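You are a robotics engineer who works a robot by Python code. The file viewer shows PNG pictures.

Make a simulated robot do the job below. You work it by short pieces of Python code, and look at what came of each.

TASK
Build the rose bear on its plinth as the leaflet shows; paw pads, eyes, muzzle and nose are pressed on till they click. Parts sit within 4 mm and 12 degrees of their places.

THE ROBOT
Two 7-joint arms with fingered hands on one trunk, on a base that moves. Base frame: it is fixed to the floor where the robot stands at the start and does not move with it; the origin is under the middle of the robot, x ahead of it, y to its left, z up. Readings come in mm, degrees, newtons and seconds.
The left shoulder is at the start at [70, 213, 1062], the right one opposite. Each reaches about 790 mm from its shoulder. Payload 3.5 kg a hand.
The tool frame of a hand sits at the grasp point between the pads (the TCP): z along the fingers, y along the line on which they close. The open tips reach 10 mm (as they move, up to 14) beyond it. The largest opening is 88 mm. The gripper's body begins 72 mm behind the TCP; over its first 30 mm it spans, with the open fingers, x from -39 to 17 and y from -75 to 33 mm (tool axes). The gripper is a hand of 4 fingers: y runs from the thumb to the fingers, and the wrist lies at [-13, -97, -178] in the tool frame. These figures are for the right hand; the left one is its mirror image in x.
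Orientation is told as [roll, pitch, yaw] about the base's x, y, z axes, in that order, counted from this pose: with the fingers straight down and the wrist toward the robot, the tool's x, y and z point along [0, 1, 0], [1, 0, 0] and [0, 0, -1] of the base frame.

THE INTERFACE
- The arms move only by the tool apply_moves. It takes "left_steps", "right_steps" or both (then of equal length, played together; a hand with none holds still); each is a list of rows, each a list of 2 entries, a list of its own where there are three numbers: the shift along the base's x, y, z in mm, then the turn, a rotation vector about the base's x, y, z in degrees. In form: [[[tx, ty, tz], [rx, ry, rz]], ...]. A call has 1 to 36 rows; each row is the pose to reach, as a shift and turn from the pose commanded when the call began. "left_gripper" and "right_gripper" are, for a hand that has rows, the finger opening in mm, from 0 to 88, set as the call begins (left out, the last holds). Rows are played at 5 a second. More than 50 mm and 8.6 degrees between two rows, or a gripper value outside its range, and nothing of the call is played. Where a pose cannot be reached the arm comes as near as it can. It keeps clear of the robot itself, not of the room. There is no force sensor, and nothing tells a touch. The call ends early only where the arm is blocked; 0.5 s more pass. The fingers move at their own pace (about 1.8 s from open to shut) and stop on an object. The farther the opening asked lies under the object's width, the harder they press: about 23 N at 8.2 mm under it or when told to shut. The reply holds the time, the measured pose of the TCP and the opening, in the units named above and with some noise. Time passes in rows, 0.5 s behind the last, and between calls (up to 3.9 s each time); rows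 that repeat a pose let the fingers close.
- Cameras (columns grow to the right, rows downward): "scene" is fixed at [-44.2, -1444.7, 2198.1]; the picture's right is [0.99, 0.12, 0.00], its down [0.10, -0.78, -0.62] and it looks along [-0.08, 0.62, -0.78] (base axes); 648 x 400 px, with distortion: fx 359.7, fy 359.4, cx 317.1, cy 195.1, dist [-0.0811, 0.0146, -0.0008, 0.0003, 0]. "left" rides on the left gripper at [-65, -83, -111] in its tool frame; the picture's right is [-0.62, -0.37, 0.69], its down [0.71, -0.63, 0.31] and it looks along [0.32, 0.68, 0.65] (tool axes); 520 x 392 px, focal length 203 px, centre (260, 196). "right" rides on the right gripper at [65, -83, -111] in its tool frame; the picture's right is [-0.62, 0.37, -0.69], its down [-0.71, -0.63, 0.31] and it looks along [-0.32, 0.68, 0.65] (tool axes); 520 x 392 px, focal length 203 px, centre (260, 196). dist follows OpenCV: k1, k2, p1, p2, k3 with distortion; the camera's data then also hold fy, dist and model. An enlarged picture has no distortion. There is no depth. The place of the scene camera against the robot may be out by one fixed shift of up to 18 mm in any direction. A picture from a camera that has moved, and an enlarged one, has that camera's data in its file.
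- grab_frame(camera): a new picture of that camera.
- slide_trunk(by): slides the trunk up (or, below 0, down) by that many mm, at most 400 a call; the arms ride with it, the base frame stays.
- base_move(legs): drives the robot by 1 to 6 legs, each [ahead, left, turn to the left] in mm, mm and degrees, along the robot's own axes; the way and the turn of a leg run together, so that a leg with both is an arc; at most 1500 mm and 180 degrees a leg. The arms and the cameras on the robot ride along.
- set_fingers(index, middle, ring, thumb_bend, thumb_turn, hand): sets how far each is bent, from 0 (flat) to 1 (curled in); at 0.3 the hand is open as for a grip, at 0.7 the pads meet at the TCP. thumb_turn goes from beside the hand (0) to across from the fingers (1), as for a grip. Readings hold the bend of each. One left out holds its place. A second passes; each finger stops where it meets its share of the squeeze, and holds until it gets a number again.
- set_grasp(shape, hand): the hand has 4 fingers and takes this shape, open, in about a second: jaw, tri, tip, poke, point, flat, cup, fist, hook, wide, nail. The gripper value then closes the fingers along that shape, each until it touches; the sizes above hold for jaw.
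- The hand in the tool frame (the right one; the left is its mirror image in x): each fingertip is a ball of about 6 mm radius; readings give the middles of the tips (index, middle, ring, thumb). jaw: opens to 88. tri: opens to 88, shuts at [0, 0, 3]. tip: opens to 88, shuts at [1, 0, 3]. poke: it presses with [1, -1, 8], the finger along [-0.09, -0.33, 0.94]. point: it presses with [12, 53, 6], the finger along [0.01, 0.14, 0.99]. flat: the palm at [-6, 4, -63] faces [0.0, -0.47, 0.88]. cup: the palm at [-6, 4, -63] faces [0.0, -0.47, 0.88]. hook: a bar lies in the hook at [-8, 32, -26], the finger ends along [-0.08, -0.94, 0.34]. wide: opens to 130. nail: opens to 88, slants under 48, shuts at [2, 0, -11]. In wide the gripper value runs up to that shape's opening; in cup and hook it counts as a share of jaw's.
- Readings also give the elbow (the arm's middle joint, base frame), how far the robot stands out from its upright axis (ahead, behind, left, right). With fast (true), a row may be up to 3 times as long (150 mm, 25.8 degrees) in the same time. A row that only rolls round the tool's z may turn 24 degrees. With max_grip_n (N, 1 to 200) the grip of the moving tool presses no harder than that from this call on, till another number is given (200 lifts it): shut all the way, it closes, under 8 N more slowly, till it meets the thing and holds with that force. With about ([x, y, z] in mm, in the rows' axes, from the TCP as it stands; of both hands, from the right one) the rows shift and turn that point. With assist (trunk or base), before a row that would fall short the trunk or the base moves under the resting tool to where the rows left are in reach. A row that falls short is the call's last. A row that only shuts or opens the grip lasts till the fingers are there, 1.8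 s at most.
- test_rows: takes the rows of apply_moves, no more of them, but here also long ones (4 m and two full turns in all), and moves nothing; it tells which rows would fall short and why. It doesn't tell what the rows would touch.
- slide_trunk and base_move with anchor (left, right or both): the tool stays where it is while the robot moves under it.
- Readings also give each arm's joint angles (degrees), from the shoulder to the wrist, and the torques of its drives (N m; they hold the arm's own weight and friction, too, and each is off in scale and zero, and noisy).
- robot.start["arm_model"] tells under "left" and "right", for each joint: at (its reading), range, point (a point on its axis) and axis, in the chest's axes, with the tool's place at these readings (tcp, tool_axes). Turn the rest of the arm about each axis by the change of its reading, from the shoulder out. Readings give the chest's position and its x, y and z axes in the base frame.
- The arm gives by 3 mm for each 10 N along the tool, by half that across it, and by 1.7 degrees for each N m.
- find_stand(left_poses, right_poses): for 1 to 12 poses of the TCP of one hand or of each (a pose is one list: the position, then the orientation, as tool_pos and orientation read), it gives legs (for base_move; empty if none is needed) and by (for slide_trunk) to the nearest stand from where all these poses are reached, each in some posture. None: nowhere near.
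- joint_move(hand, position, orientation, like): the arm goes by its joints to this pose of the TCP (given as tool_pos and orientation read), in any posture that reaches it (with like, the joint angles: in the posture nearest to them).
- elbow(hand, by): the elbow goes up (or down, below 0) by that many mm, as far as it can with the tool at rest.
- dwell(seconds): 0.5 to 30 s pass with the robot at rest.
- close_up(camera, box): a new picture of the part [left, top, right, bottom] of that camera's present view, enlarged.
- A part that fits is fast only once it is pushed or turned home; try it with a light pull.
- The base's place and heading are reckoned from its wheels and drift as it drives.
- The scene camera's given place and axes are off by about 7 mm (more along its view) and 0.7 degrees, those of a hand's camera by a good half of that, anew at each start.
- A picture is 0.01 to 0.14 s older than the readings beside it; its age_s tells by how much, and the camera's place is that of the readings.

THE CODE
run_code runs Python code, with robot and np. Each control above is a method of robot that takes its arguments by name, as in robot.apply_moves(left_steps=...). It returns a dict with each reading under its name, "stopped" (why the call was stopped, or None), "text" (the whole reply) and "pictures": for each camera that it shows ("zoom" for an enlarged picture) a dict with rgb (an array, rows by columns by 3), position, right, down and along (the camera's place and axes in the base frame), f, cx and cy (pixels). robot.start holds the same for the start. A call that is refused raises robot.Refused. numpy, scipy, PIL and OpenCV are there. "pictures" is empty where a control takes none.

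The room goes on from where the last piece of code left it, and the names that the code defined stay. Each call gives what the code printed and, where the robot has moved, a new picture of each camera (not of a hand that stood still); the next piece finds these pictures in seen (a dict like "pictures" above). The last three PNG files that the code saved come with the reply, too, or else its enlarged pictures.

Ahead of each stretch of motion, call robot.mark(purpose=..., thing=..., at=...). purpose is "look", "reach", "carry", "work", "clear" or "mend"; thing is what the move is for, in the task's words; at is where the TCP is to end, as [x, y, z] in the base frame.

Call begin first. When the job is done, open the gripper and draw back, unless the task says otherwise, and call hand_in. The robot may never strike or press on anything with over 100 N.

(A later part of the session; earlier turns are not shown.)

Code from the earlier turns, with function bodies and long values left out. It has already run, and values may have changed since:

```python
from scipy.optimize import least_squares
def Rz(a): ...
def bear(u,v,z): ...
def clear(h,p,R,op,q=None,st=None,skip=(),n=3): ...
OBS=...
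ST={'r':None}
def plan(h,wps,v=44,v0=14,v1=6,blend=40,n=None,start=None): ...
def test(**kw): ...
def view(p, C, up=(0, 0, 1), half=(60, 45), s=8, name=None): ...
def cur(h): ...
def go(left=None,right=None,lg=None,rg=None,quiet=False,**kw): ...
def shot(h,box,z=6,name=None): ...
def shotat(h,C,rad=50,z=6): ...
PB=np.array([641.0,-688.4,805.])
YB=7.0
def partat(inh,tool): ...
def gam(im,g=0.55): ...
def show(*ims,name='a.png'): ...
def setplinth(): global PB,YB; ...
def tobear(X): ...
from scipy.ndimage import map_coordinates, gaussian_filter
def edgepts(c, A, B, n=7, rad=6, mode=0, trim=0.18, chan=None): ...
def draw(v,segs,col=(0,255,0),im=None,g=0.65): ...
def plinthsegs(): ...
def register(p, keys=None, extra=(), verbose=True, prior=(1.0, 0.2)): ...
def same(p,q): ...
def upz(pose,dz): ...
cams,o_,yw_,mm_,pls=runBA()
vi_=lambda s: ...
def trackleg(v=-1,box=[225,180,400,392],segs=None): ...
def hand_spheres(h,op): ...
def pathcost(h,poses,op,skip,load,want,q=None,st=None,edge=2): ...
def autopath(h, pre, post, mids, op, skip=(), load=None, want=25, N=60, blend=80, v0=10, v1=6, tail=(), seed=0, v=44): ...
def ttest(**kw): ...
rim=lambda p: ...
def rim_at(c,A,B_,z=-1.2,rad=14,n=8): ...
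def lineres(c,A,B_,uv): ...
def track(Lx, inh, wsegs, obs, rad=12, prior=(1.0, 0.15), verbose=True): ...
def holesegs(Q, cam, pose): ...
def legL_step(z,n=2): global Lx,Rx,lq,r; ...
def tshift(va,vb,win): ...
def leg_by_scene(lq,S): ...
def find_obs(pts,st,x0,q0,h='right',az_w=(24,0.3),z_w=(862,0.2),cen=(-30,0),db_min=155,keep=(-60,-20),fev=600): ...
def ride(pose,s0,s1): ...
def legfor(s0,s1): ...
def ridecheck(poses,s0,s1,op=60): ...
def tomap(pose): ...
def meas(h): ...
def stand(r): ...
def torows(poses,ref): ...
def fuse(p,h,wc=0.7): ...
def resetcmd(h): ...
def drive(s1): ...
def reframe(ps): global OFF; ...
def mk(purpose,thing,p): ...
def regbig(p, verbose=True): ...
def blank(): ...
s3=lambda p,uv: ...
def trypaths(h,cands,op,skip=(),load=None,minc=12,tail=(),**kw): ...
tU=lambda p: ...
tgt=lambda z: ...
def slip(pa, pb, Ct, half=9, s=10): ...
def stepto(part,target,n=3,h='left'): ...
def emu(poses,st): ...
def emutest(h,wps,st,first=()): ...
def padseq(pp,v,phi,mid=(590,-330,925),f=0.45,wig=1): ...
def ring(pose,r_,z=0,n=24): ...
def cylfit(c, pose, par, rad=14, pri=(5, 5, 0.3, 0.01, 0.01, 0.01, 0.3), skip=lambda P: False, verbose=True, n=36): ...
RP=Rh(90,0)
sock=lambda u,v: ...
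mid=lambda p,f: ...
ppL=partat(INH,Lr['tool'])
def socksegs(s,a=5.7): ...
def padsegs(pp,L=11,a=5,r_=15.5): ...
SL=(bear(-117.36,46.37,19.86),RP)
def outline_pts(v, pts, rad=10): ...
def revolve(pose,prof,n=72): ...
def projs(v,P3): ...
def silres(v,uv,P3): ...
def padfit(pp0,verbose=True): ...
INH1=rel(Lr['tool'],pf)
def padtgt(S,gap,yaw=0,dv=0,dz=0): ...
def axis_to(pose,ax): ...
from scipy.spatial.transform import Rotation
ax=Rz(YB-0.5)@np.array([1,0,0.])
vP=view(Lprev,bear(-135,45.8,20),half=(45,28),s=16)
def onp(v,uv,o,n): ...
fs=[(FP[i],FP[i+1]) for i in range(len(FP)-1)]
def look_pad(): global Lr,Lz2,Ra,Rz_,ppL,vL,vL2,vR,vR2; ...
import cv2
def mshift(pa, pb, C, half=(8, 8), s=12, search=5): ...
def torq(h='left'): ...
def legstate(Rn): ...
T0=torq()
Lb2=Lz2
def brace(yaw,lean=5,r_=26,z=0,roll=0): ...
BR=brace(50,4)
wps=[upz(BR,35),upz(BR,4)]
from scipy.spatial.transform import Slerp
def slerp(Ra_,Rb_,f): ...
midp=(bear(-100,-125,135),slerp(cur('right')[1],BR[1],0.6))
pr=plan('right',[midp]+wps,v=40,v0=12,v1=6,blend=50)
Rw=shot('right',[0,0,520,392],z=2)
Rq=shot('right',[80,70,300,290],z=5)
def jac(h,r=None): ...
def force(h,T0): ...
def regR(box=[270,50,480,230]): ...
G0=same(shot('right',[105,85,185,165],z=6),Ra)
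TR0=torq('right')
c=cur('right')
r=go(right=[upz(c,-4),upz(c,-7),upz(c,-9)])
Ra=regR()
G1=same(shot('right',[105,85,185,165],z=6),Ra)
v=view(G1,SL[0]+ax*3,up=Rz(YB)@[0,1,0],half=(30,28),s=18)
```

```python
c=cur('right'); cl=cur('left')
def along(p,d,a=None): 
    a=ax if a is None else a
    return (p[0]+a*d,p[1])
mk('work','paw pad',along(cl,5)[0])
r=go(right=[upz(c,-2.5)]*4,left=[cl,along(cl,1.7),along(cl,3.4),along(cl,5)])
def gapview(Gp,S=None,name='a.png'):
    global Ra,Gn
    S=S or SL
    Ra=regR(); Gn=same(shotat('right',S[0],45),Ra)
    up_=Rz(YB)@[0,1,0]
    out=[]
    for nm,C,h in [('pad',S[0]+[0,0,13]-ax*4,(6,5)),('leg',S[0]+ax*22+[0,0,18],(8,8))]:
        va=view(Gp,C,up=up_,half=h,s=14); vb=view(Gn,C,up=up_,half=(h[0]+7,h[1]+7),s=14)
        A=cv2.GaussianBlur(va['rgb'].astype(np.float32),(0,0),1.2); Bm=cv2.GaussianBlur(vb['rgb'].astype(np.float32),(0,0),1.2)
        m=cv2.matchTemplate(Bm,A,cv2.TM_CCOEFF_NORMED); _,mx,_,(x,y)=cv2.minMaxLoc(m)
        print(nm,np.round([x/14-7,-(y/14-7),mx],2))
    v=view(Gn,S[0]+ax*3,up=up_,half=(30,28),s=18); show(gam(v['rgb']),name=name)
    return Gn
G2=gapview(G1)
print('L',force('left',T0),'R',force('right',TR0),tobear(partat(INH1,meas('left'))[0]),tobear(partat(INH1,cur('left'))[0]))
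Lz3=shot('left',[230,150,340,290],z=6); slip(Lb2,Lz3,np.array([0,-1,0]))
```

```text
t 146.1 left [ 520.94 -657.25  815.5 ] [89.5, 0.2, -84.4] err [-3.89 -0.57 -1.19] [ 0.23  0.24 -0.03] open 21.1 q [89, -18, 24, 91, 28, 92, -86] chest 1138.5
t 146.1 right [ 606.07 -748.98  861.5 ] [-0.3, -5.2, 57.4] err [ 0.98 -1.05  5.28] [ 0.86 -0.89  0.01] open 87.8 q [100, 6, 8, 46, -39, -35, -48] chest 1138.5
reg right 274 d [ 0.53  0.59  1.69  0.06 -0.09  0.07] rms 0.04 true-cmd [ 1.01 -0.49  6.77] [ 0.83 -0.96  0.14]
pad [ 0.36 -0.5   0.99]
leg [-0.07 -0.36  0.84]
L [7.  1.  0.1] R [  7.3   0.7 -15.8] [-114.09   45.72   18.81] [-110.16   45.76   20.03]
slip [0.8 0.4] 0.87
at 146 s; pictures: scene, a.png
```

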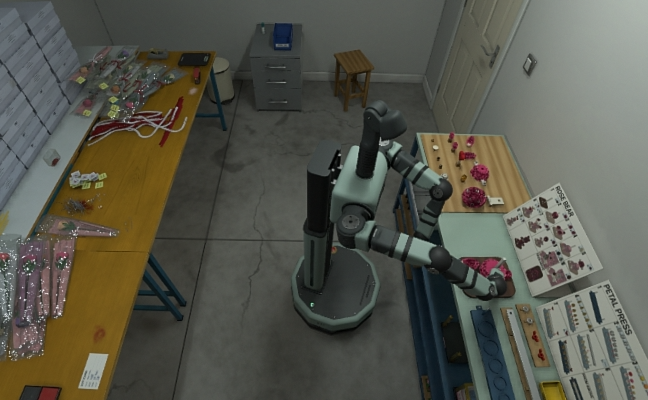

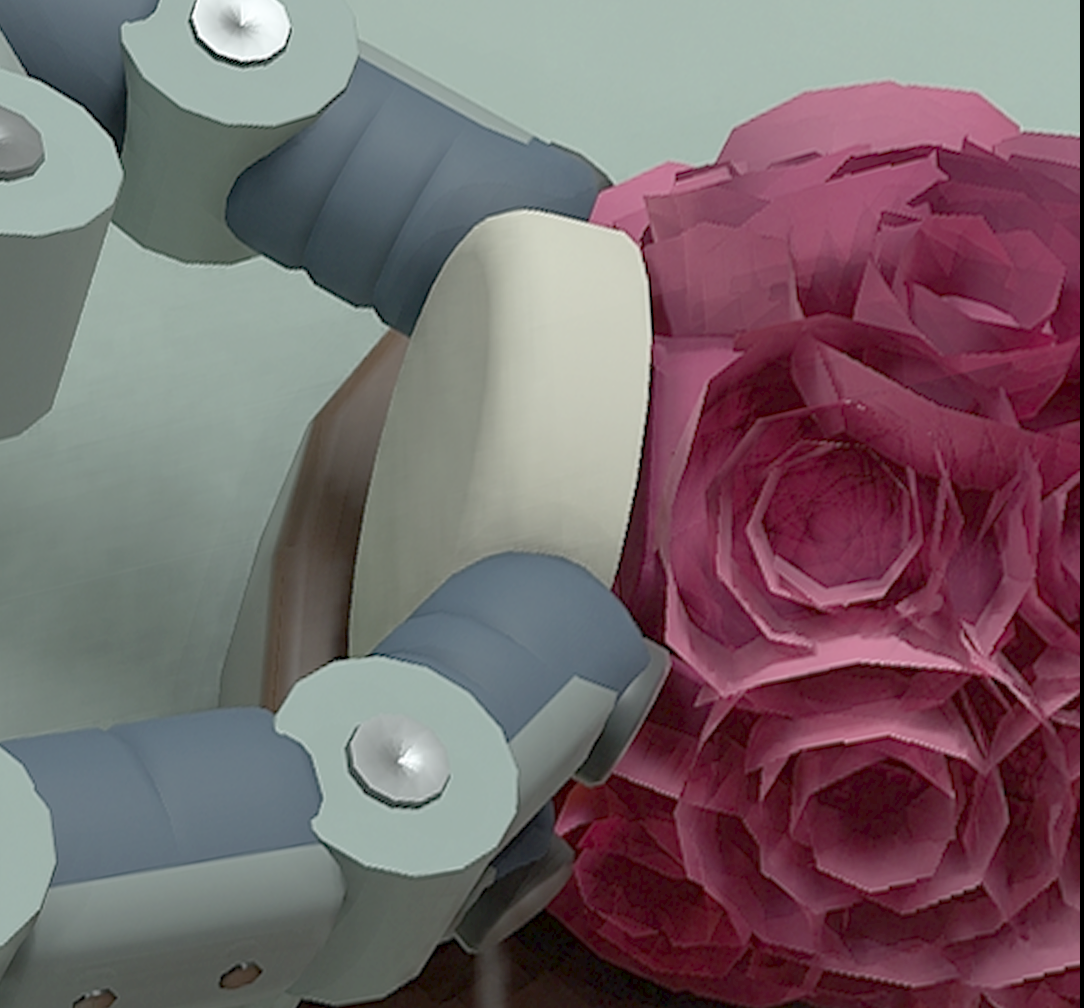

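```python
top=[(420,428),(447,385),(573,347),(702,432),(720,494)]
FT=[onp(vP,uv,SL[0],ax) for uv in top]
print([np.round(tobear(x),1) for x in FT])
def shiftsegs(sg,d): return [(a+d,b+d) for a,b in sg]
ft=[(FT[i],FT[i+1]) for i in range(4)]+[(FT[0],FT[4])]
up_=Rz(YB)@[0,1,0]
v=view(G2,SL[0]+ax*3+[0,0,5],up=up_,half=(20,22),s=24)
pn=(bear(-114.5,45.7,20.0),ppL[1])
show(draw(v,shiftsegs(ft+fs,ax*3.5+up_*-0.6)),name='a.png')
show(draw(v,ring(pn,15.5,0,48)+ring(pn,15.5,-6.6,48)),name='b.png')
G2r=same(shotat('right',sock(0,-45.8)[0],45),Ra)
v2=view(G2r,sock(3,-45.8)[0]+[0,0,5],up=up_,half=(20,22),s=24)
show(draw(v2,shiftsegs(ft+fs,up_*-(45.8+46.37)+ax*0.5)),name='c.png')
```

```text
[array([-117.3,   58.2,   24.8]), array([-117.3,   56.4,   28.3]), array([-117.4,   47. ,   33.1]), array([-117.4,   36.7,   28.9]), array([-117.5,   35.2,   24.5])]
at 146 s; pictures: a.png, b.png, c.png
```

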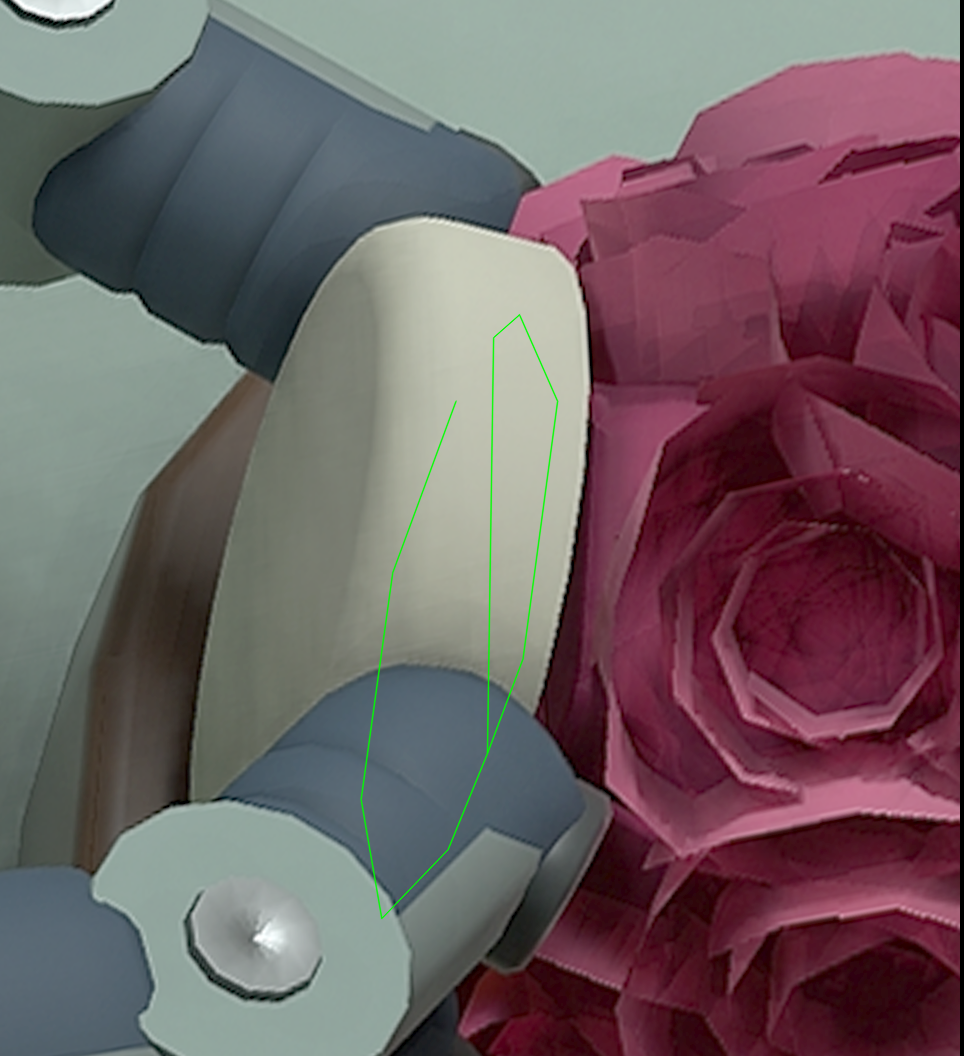

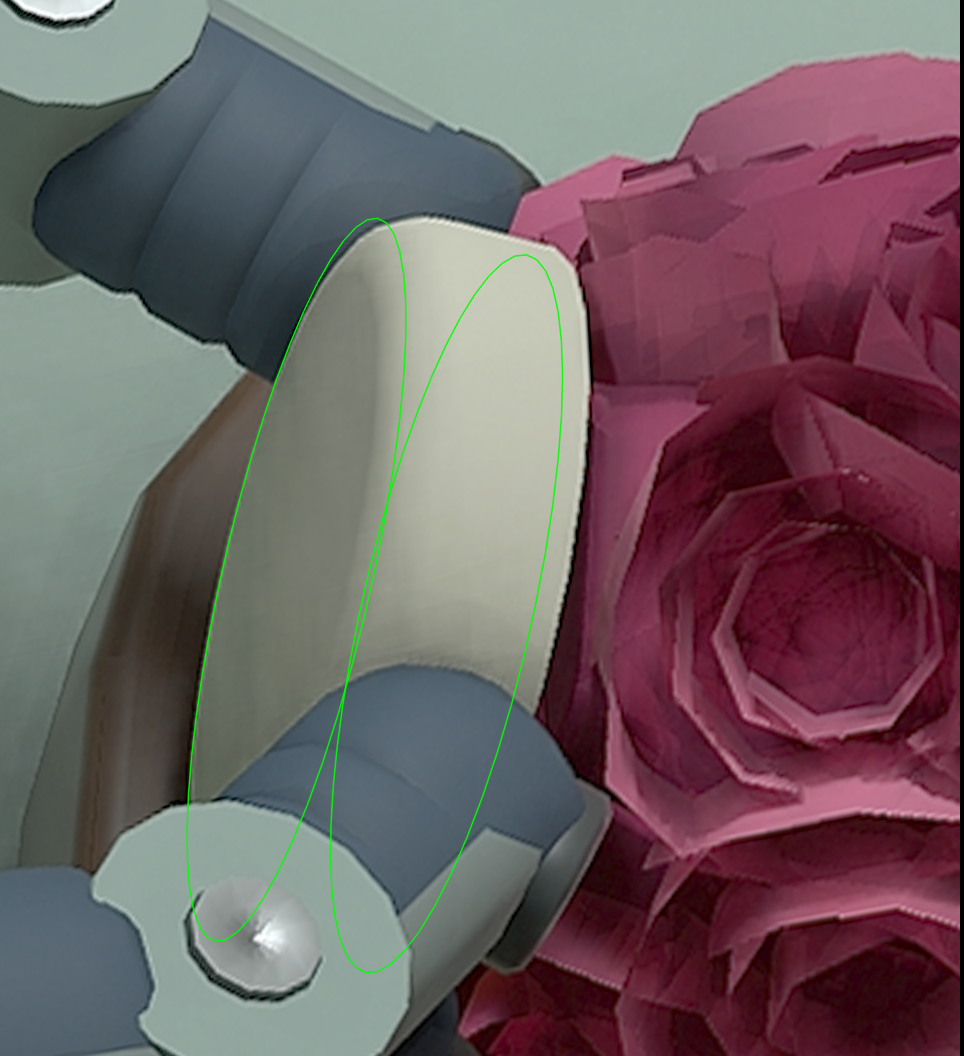

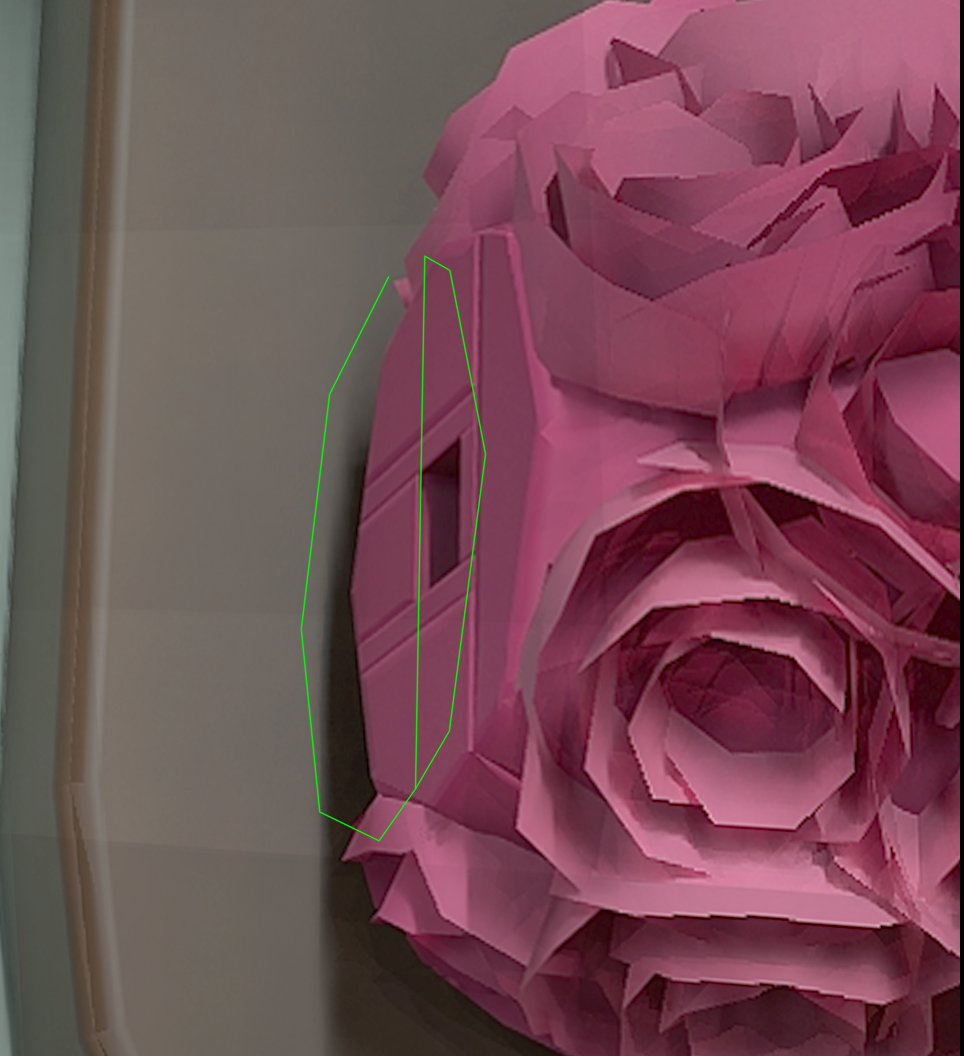

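```python
Gall=same(shot('right',[90,80,380,300],z=5),Ra)
v=view(Gall,bear(-60,0,20),up=up_,half=(100,100),s=7)
show(draw(v,plinthsegs()),name='a.png')
v=view(G2,SL[0]+ax*6+[0,0,12],up=up_,half=(10,16),s=36)
im=np.asarray(gam(v['rgb'],0.7)); 
g=v['rgb'][...,0].astype(float); g=np.clip((g-40)/110*255,0,255).astype(np.uint8)
show(im,np.stack([g]*3,-1),name='b.png')
print(mm_)
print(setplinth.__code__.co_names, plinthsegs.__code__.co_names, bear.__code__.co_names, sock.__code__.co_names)
```

```text
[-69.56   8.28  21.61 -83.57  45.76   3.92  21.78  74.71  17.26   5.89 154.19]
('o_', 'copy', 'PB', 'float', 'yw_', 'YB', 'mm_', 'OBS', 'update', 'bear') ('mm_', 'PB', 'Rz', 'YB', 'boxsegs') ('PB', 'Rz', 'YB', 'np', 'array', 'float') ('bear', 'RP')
at 146 s; pictures: a.png, b.png
```

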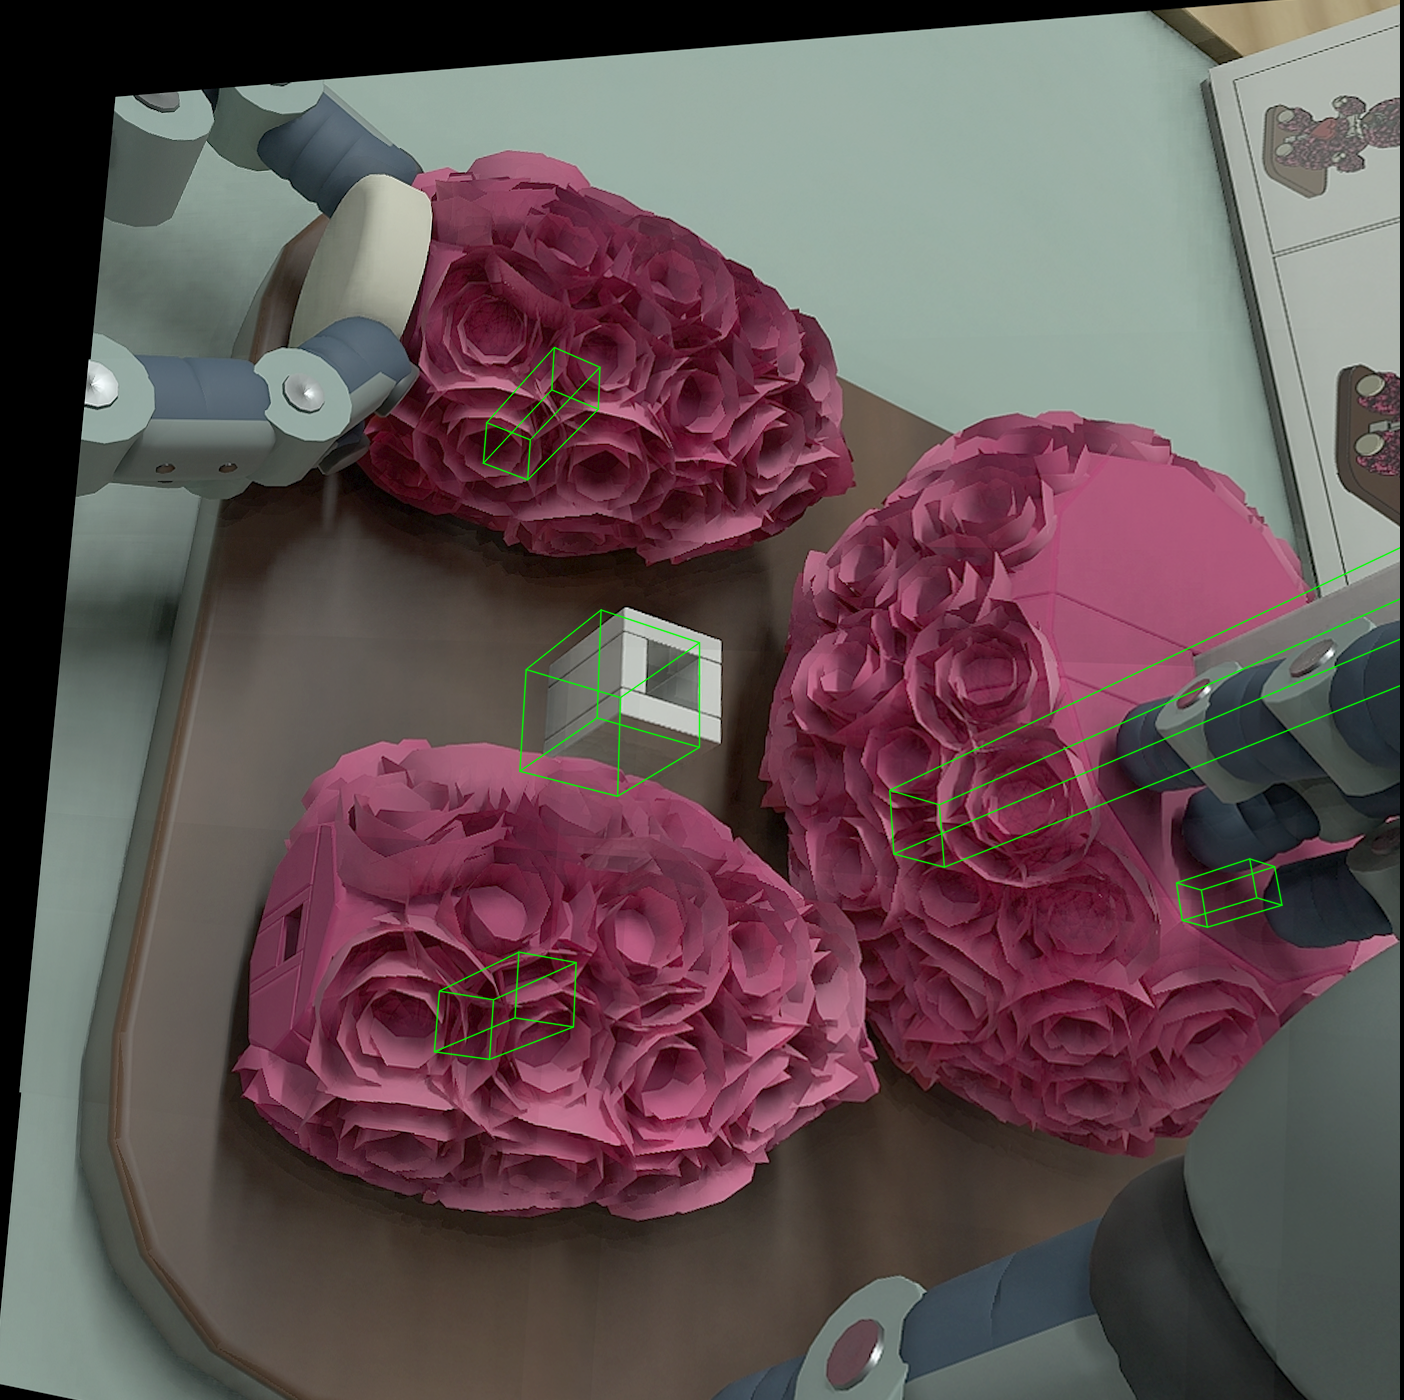

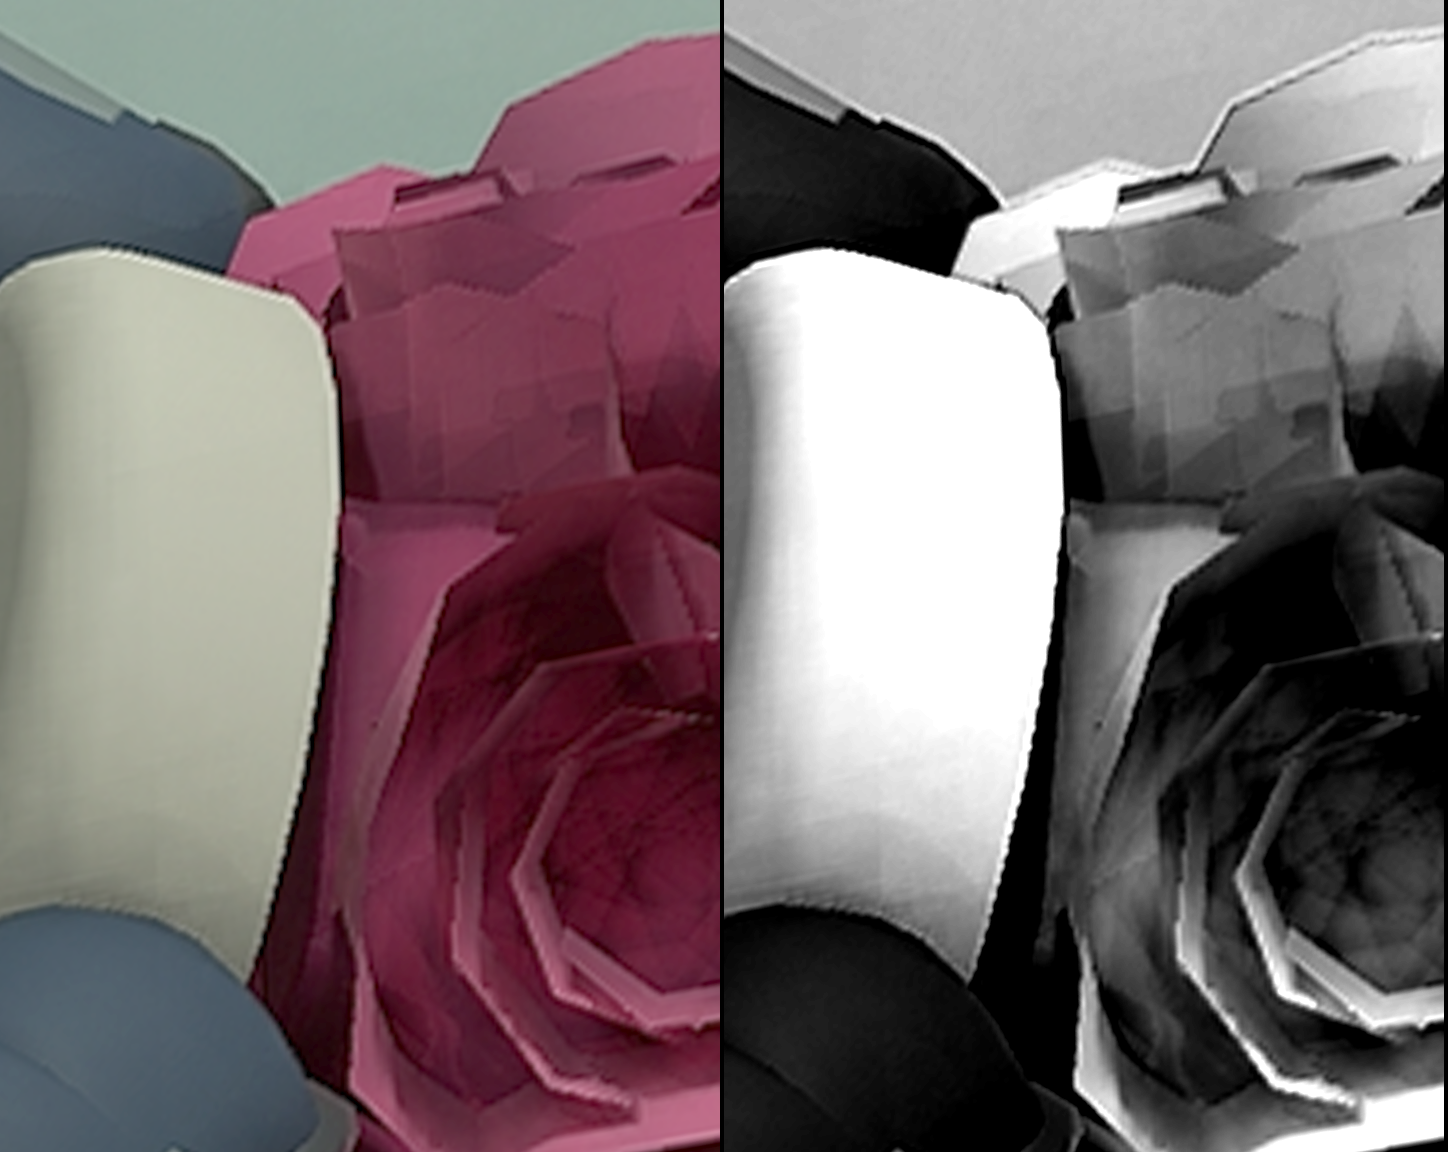

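```python
PB0=PB.copy(); YB0=YB
def plsegs_local():
    hu,hh,hz=mm_[0],mm_[1],mm_[2]; ph,pz=mm_[9],mm_[10]
    return hu,hh,hz,ph,pz
def fitplinth(items,verbose=True,iters=(14,6,3)):
    # items: list of (pic, [ (A,B) in plinth coordinates ])
    pose=(PB.copy(),Rz(YB)); x=np.zeros(3)
    W=lambda x,P: PB+Rz(YB)@np.array([x[0],x[1],0])+Rz(YB+x[2])@np.array(P,float)
    for rad in iters:
        obs=[]
        for c,sg in items:
            for A,B_ in sg:
                uv=edgepts(c,W(x,A),W(x,B_),n=7,rad=rad)
                if uv is not None and len(uv): obs.append((c,A,B_,np.array(uv)))
        def res(x): return np.r_[np.concatenate([np.ravel(lineres(c,W(x,A),W(x,B_),uv)) for c,A,B_,uv in obs]),x/np.array([20,20,10])]
        s=least_squares(res,x,loss='soft_l1',f_scale=0.7); x=s.x
    sd=np.sqrt(np.diag(np.linalg.inv(s.jac.T@s.jac)))
    if verbose: print('plinth d',np.round(x,2),np.round(sd,2),'res',np.round([np.abs(np.ravel(lineres(c,W(x,A),W(x,B_),uv))).mean() for c,A,B_,uv in obs],1))
    return x
hu,hh,hz,ph,pz=plsegs_local()
def topsq(u,v,h,z): 
    Q=[(u-h,v-h,z),(u+h,v-h,z),(u+h,v+h,z),(u-h,v+h,z)]; return [(Q[i],Q[(i+1)%4]) for i in range(4)]
# hand-picked corners of the heart socket top
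v=view(Gall,bear(-60,0,20),up=up_,half=(100,100),s=7)
cs_=[onp(v,uv,bear(0,0,hz),np.array([0,0,1.])) for uv in [(624,608),(722,639),(721,743),(622,714)]]
print([np.round(tobear(x),1) for x in cs_],np.round(tobear(np.mean(cs_,0)),2))
Rq0=same(Rq,G0)
print(mshift(Rq0,Gall,bear(-66,1,21.6),half=(10,10)))
print('leaflet-only check left cam')
Lr=register(shot('left',[240,150,440,392],z=4)); print(tobear(partat(INH1,Lr['tool'])[0]))
Lz3=same(shot('left',[230,150,360,320],z=6),Lr)
v=view(Lz3,bear(-110,40,15),half=(60,40),s=12); show(draw(v,plinthsegs()),name='a.png')
Gp=same(shot('right',[260,110,400,210],z=6),Ra)
v=view(Gp,bear(0,0,115),up=up_,half=(60,30),s=12); show(draw(v,plinthsegs()),name='b.png')
```

```text
[array([-74.1,   9.8,  21.6]), array([-57.2,  10.1,  21.6]), array([-57.5,  -6.7,  21.6]), array([-73.9,  -6.7,  21.6])] [-65.67   1.61  21.61]
[ 0.02 -0.04  0.89]
leaflet-only check left cam
reg left 41 d [-0.24  0.29 -0.39  0.12  0.01 -0.01] rms 0.11 true-cmd [-3.52 -0.43 -0.99] [ 0.32  0.24 -0.01]
[-113.7    45.81   19.01]
at 146 s; pictures: a.png, b.png
```

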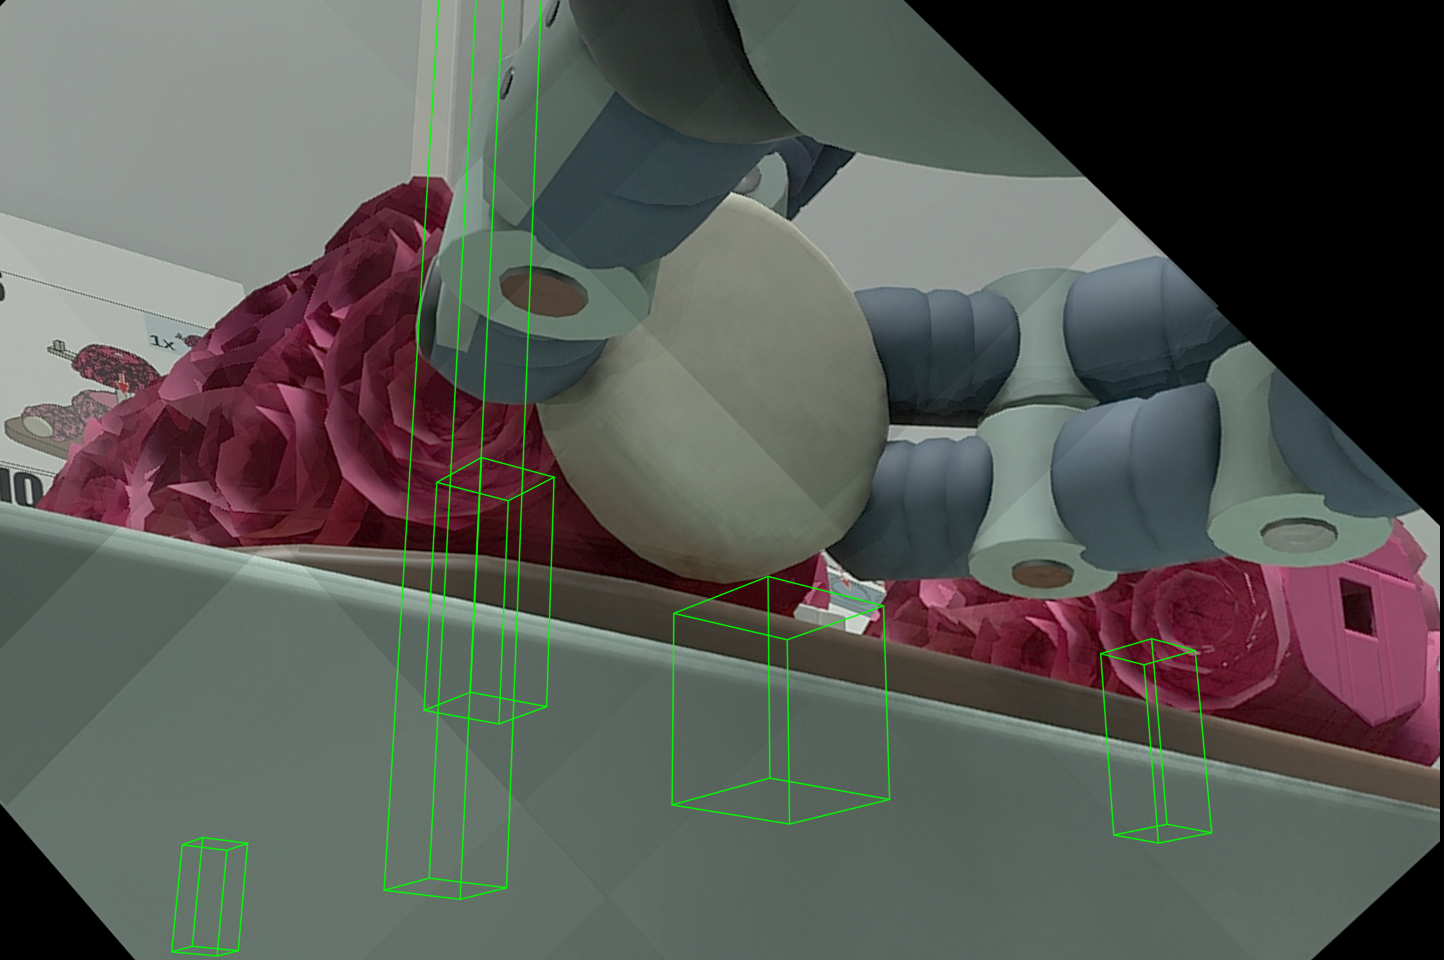

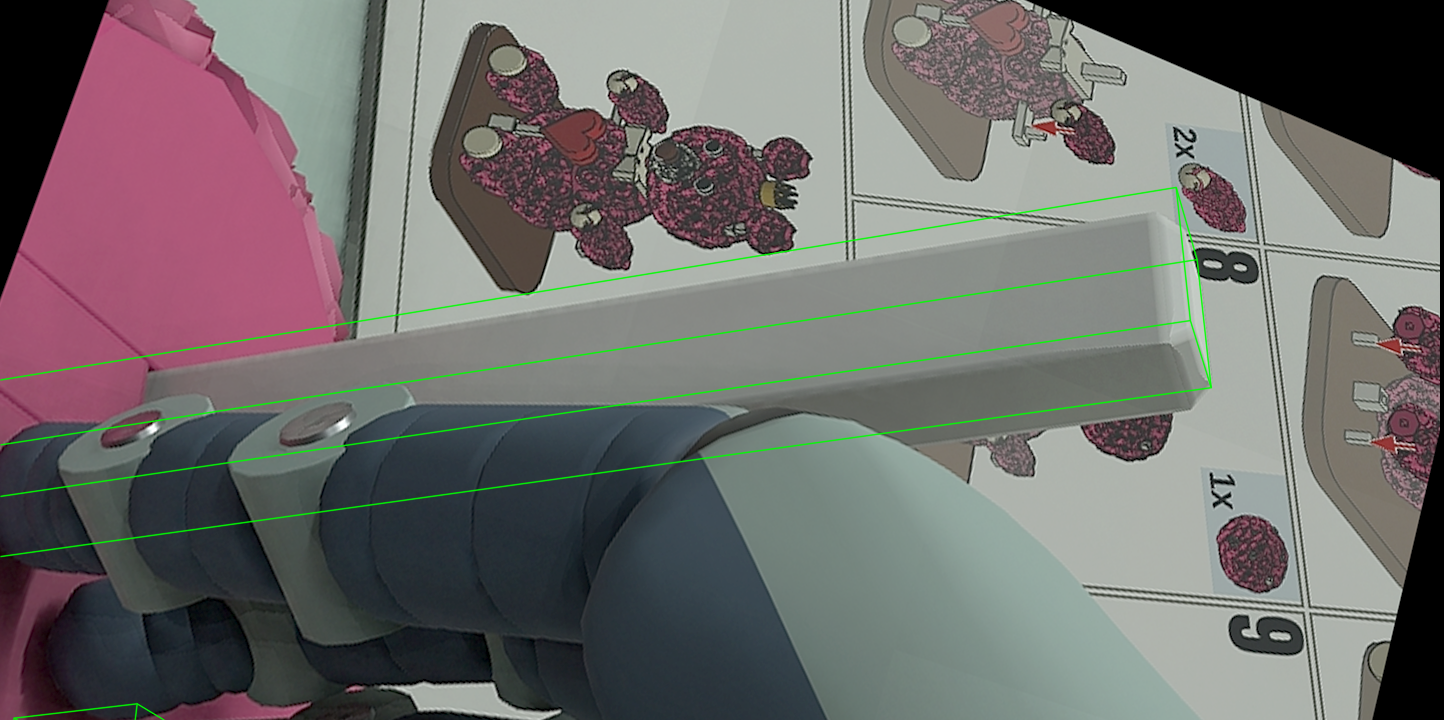

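```python
def silpost(c,z0,z1):
    # the two outline edges of the post for this camera
    d=tobear(c['position']); cs=[(a*ph,b*ph) for a in (1,-1) for b in (1,-1)]
    an=[np.cross(-d[:2],np.array(q)-d[:2])/np.linalg.norm(np.array(q)-d[:2]) for q in cs]
    return [((q[0],q[1],z0),(q[0],q[1],z1)) for q in (cs[int(np.argmin(an))],cs[int(np.argmax(an))])]
def setpl(x):
    global PB,YB,RP,ax,up_
    PB=PB+Rz(YB)@np.array([x[0],x[1],0]); YB=YB+x[2]; RP=Rz(x[2])@RP
    ax=Rz(YB)@np.array([1.,0,0]); up_=Rz(YB)@np.array([0,1.,0])
    for k in ('plinth','post','hsock','belly','legL','legR','tail'):
        o=list(OBS[k]); o[1]=PB+Rz(x[2])@(o[1]-(PB-Rz(YB-x[2])@np.array([x[0],x[1],0]))); o[3]=o[3]+x[2]; OBS[k]=tuple(o)
    print('PB',PB,'YB',YB)
import warnings; warnings.filterwarnings('ignore')
setpl([3.8,0.4,-1.0])
Lp=same(shot('left',[240,240,320,320],z=6),Lr)
sp=silpost(Gp,135,152); sl=silpost(Lp,122,152)
x=fitplinth([(Gall,topsq(hu,0,hh,hz)),(Gp,sp),(Lp,sl)],iters=(8,5,3)); setpl(x)
v=view(Gall,bear(-60,0,20),up=up_,half=(40,30),s=14); a=draw(v,plinthsegs())
v=view(Gp,bear(0,0,130),up=up_,half=(40,30),s=10); b=draw(v,plinthsegs())
show(a,b,name='a.png')
v=view(Lp,bear(0,0,130),half=(40,40),s=10); show(draw(v,plinthsegs()),name='b.png')
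```

```text
PB [ 650.31 -684.82  796.48] YB 6.81542663297875
plinth d [-0.15 10.67  8.92] [0.65 0.25 0.28] res [13.5  5.3  9.5  2.9 32.8 37.4 30.7 17.1]
PB [ 648.89 -674.25  796.48] YB 15.73408931396439
at 146 s; pictures: a.png, b.png
```

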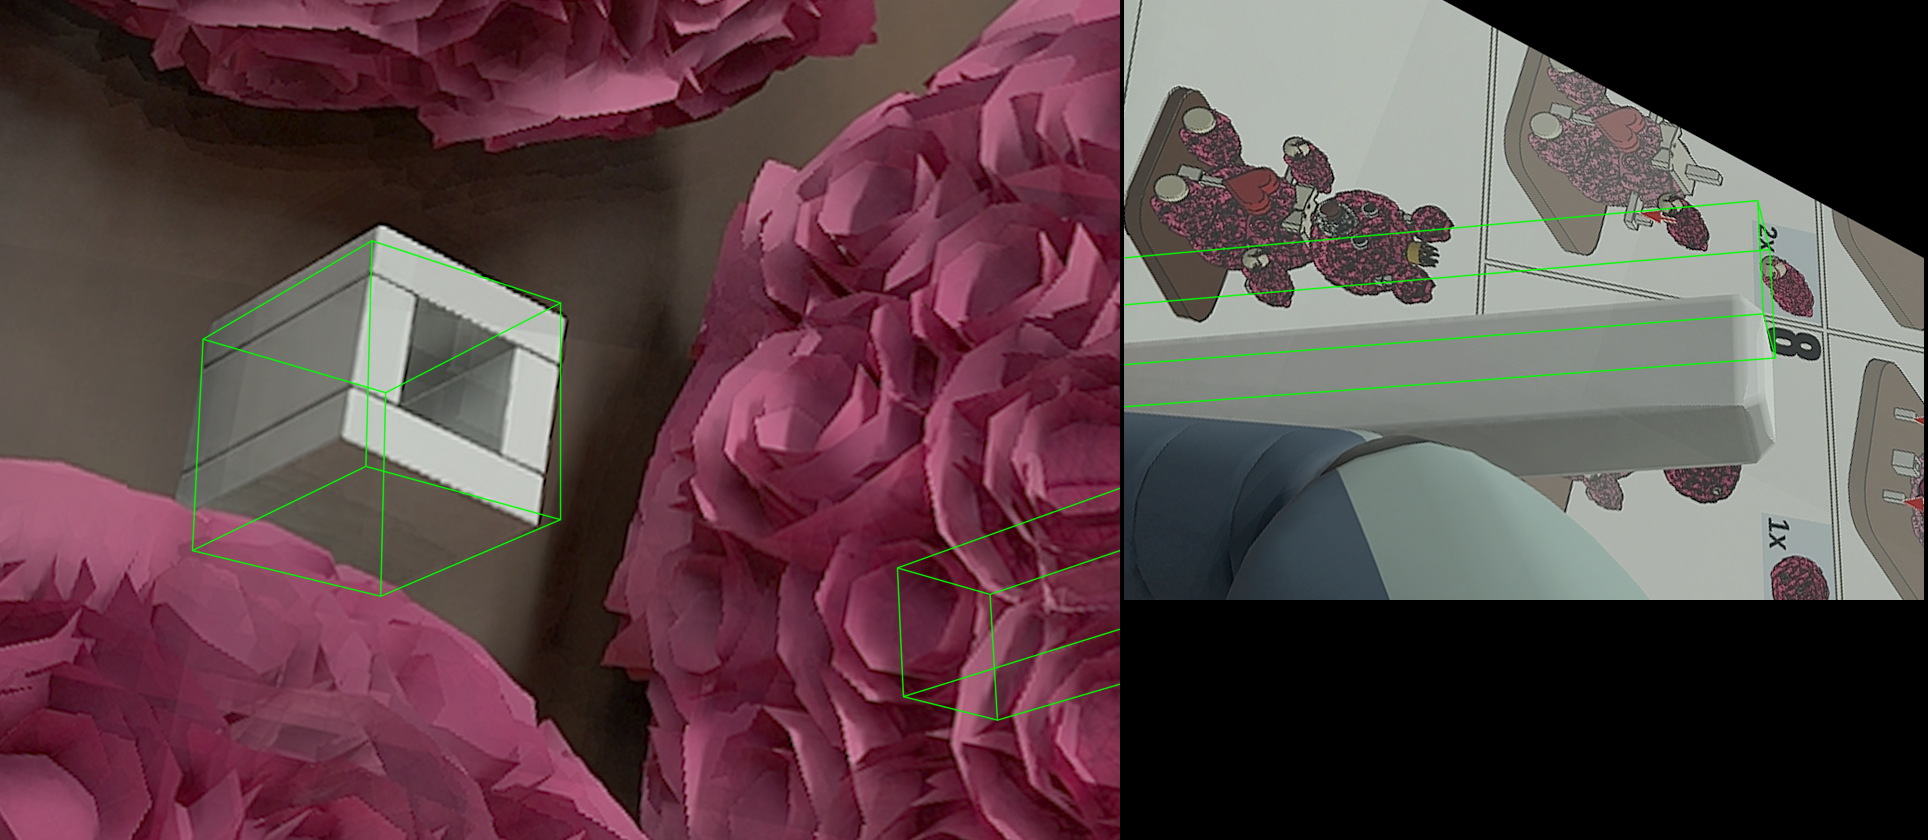

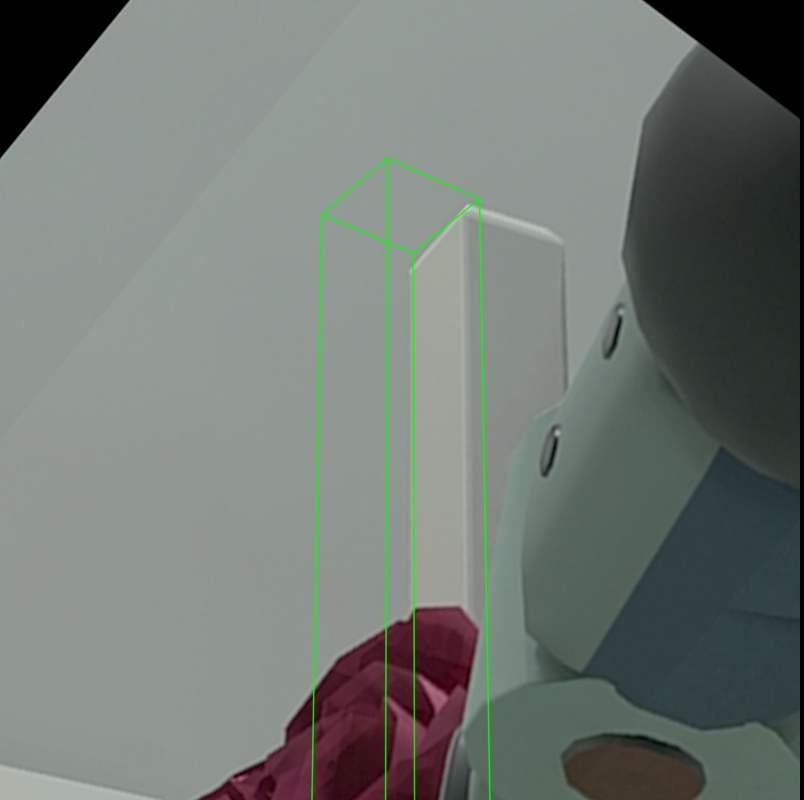

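```python
def setpl_abs(P,Y): 
    d=Rz(-YB)@(np.array(P)-PB); setpl([d[0],d[1],Y-YB])
setpl_abs([650.31,-684.82,796.48],6.815)
def epts(c,A,B_,n=7,rad=6,trim=0.15,sg=1.0,pol=0):
    # sub-pixel edge points of the segment A-B in picture c (rad in pixels)
    if '_sm' not in c or c.get('_smid')!=id(c['rgb']):
        c['_sm']=cv2.GaussianBlur(c['rgb'].astype(np.float32),(0,0),sg); c['_smid']=id(c['rgb'])
    im=c['_sm']; a,b=projs(c,[A,B_]); L=np.linalg.norm(b-a)
    if L<4: return np.zeros((0,2))
    d=(b-a)/L; nn=np.array([-d[1],d[0]]); t=np.arange(-rad,rad+.01,.25); out=[]
    w=np.linspace(-1,1,5)*min(L*(1-2*trim)/n/2,6)
    for f_ in np.linspace(trim,1-trim,n):
        p=a+(b-a)*f_; q=p[None,None]+t[:,None,None]*nn+w[None,:,None]*d
        if q[...,0].min()<1 or q[...,1].min()<1 or q[...,0].max()>im.shape[1]-2 or q[...,1].max()>im.shape[0]-2: continue
        s=np.stack([map_coordinates(im[...,k],[q[...,1],q[...,0]],order=1).mean(1) for k in range(3)],-1)
        gr=np.gradient(s,axis=0); g=np.linalg.norm(gr,axis=1) if pol==0 else pol*gr.sum(1); i=np.argmax(g)
        if 0<i<len(t)-1 and g[i]>0.25: out.append(p+nn*t[i])
    return np.array(out).reshape(-1,2)
def lres(c,A,B_,uv):
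    a,b=projs(c,[A,B_]); d=(b-a)/np.linalg.norm(b-a); return (uv-a)@np.array([-d[1],d[0]])
def fitedges(items,W,x0,prior,iters=(8,5,3),verbose=True,extra=None):
    # items: (pic, segs in the part's coordinates); W(x,P) -> world
    x=np.array(x0,float); x00=x.copy()
    for rad in iters:
        obs=[]
        for c,sg in items:
            for A,B_ in sg:
                uv=epts(c,W(x,A),W(x,B_),rad=rad)
                if len(uv): obs.append((c,A,B_,uv))
        def res(x): return np.r_[np.concatenate([lres(c,W(x,A),W(x,B_),uv)/np.sqrt(len(uv))*1.5 for c,A,B_,uv in obs]+([extra(x)] if extra else [])),(x-x00)/np.array(prior,float)]
        s=least_squares(res,x,loss='soft_l1',f_scale=0.6); x=s.x
    sd=np.sqrt(np.diag(np.linalg.inv(s.jac.T@s.jac)))
    if verbose: print('fit',np.round(x,2),'sd',np.round(sd,2),'res',np.round([np.median(lres(c,W(x,A),W(x,B_),uv)) for c,A,B_,uv in obs],1))
    return x
def fitplinth(items,iters=(8,5,3),prior=(20,20,10)):
    W=lambda x,P: PB+Rz(YB)@np.array([x[0],x[1],0])+Rz(YB+x[2])@np.array(P,float)
    return fitedges(items,W,[0,0,0],prior,iters)
sp=silpost(Gp,135,152); sl=silpost(Lp,138,152)
x=fitplinth([(Gall,topsq(hu,0,hh,hz)),(Gp,sp),(Lp,sl)],iters=(8,5,3))
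v=view(Gall,bear(-60,0,20),up=up_,half=(40,30),s=14); a=draw(v,plinthsegs())
v=view(Gp,bear(0,0,130),up=up_,half=(40,30),s=10); b=draw(v,plinthsegs())
show(a,b,name='a.png')
v=view(Lp,bear(0,0,130),half=(40,40),s=10); show(draw(v,plinthsegs()),name='b.png')
```

```text
PB [ 650.31 -684.82  796.48] YB 6.815000000000001
fit [ 0.08  0.03 -0.  ] sd [0.12 0.1  0.12] res [ 0.  -1.  -0.   1.   1.6  0.1 -0.7 -2. ]
at 146 s; pictures: a.png, b.png
```

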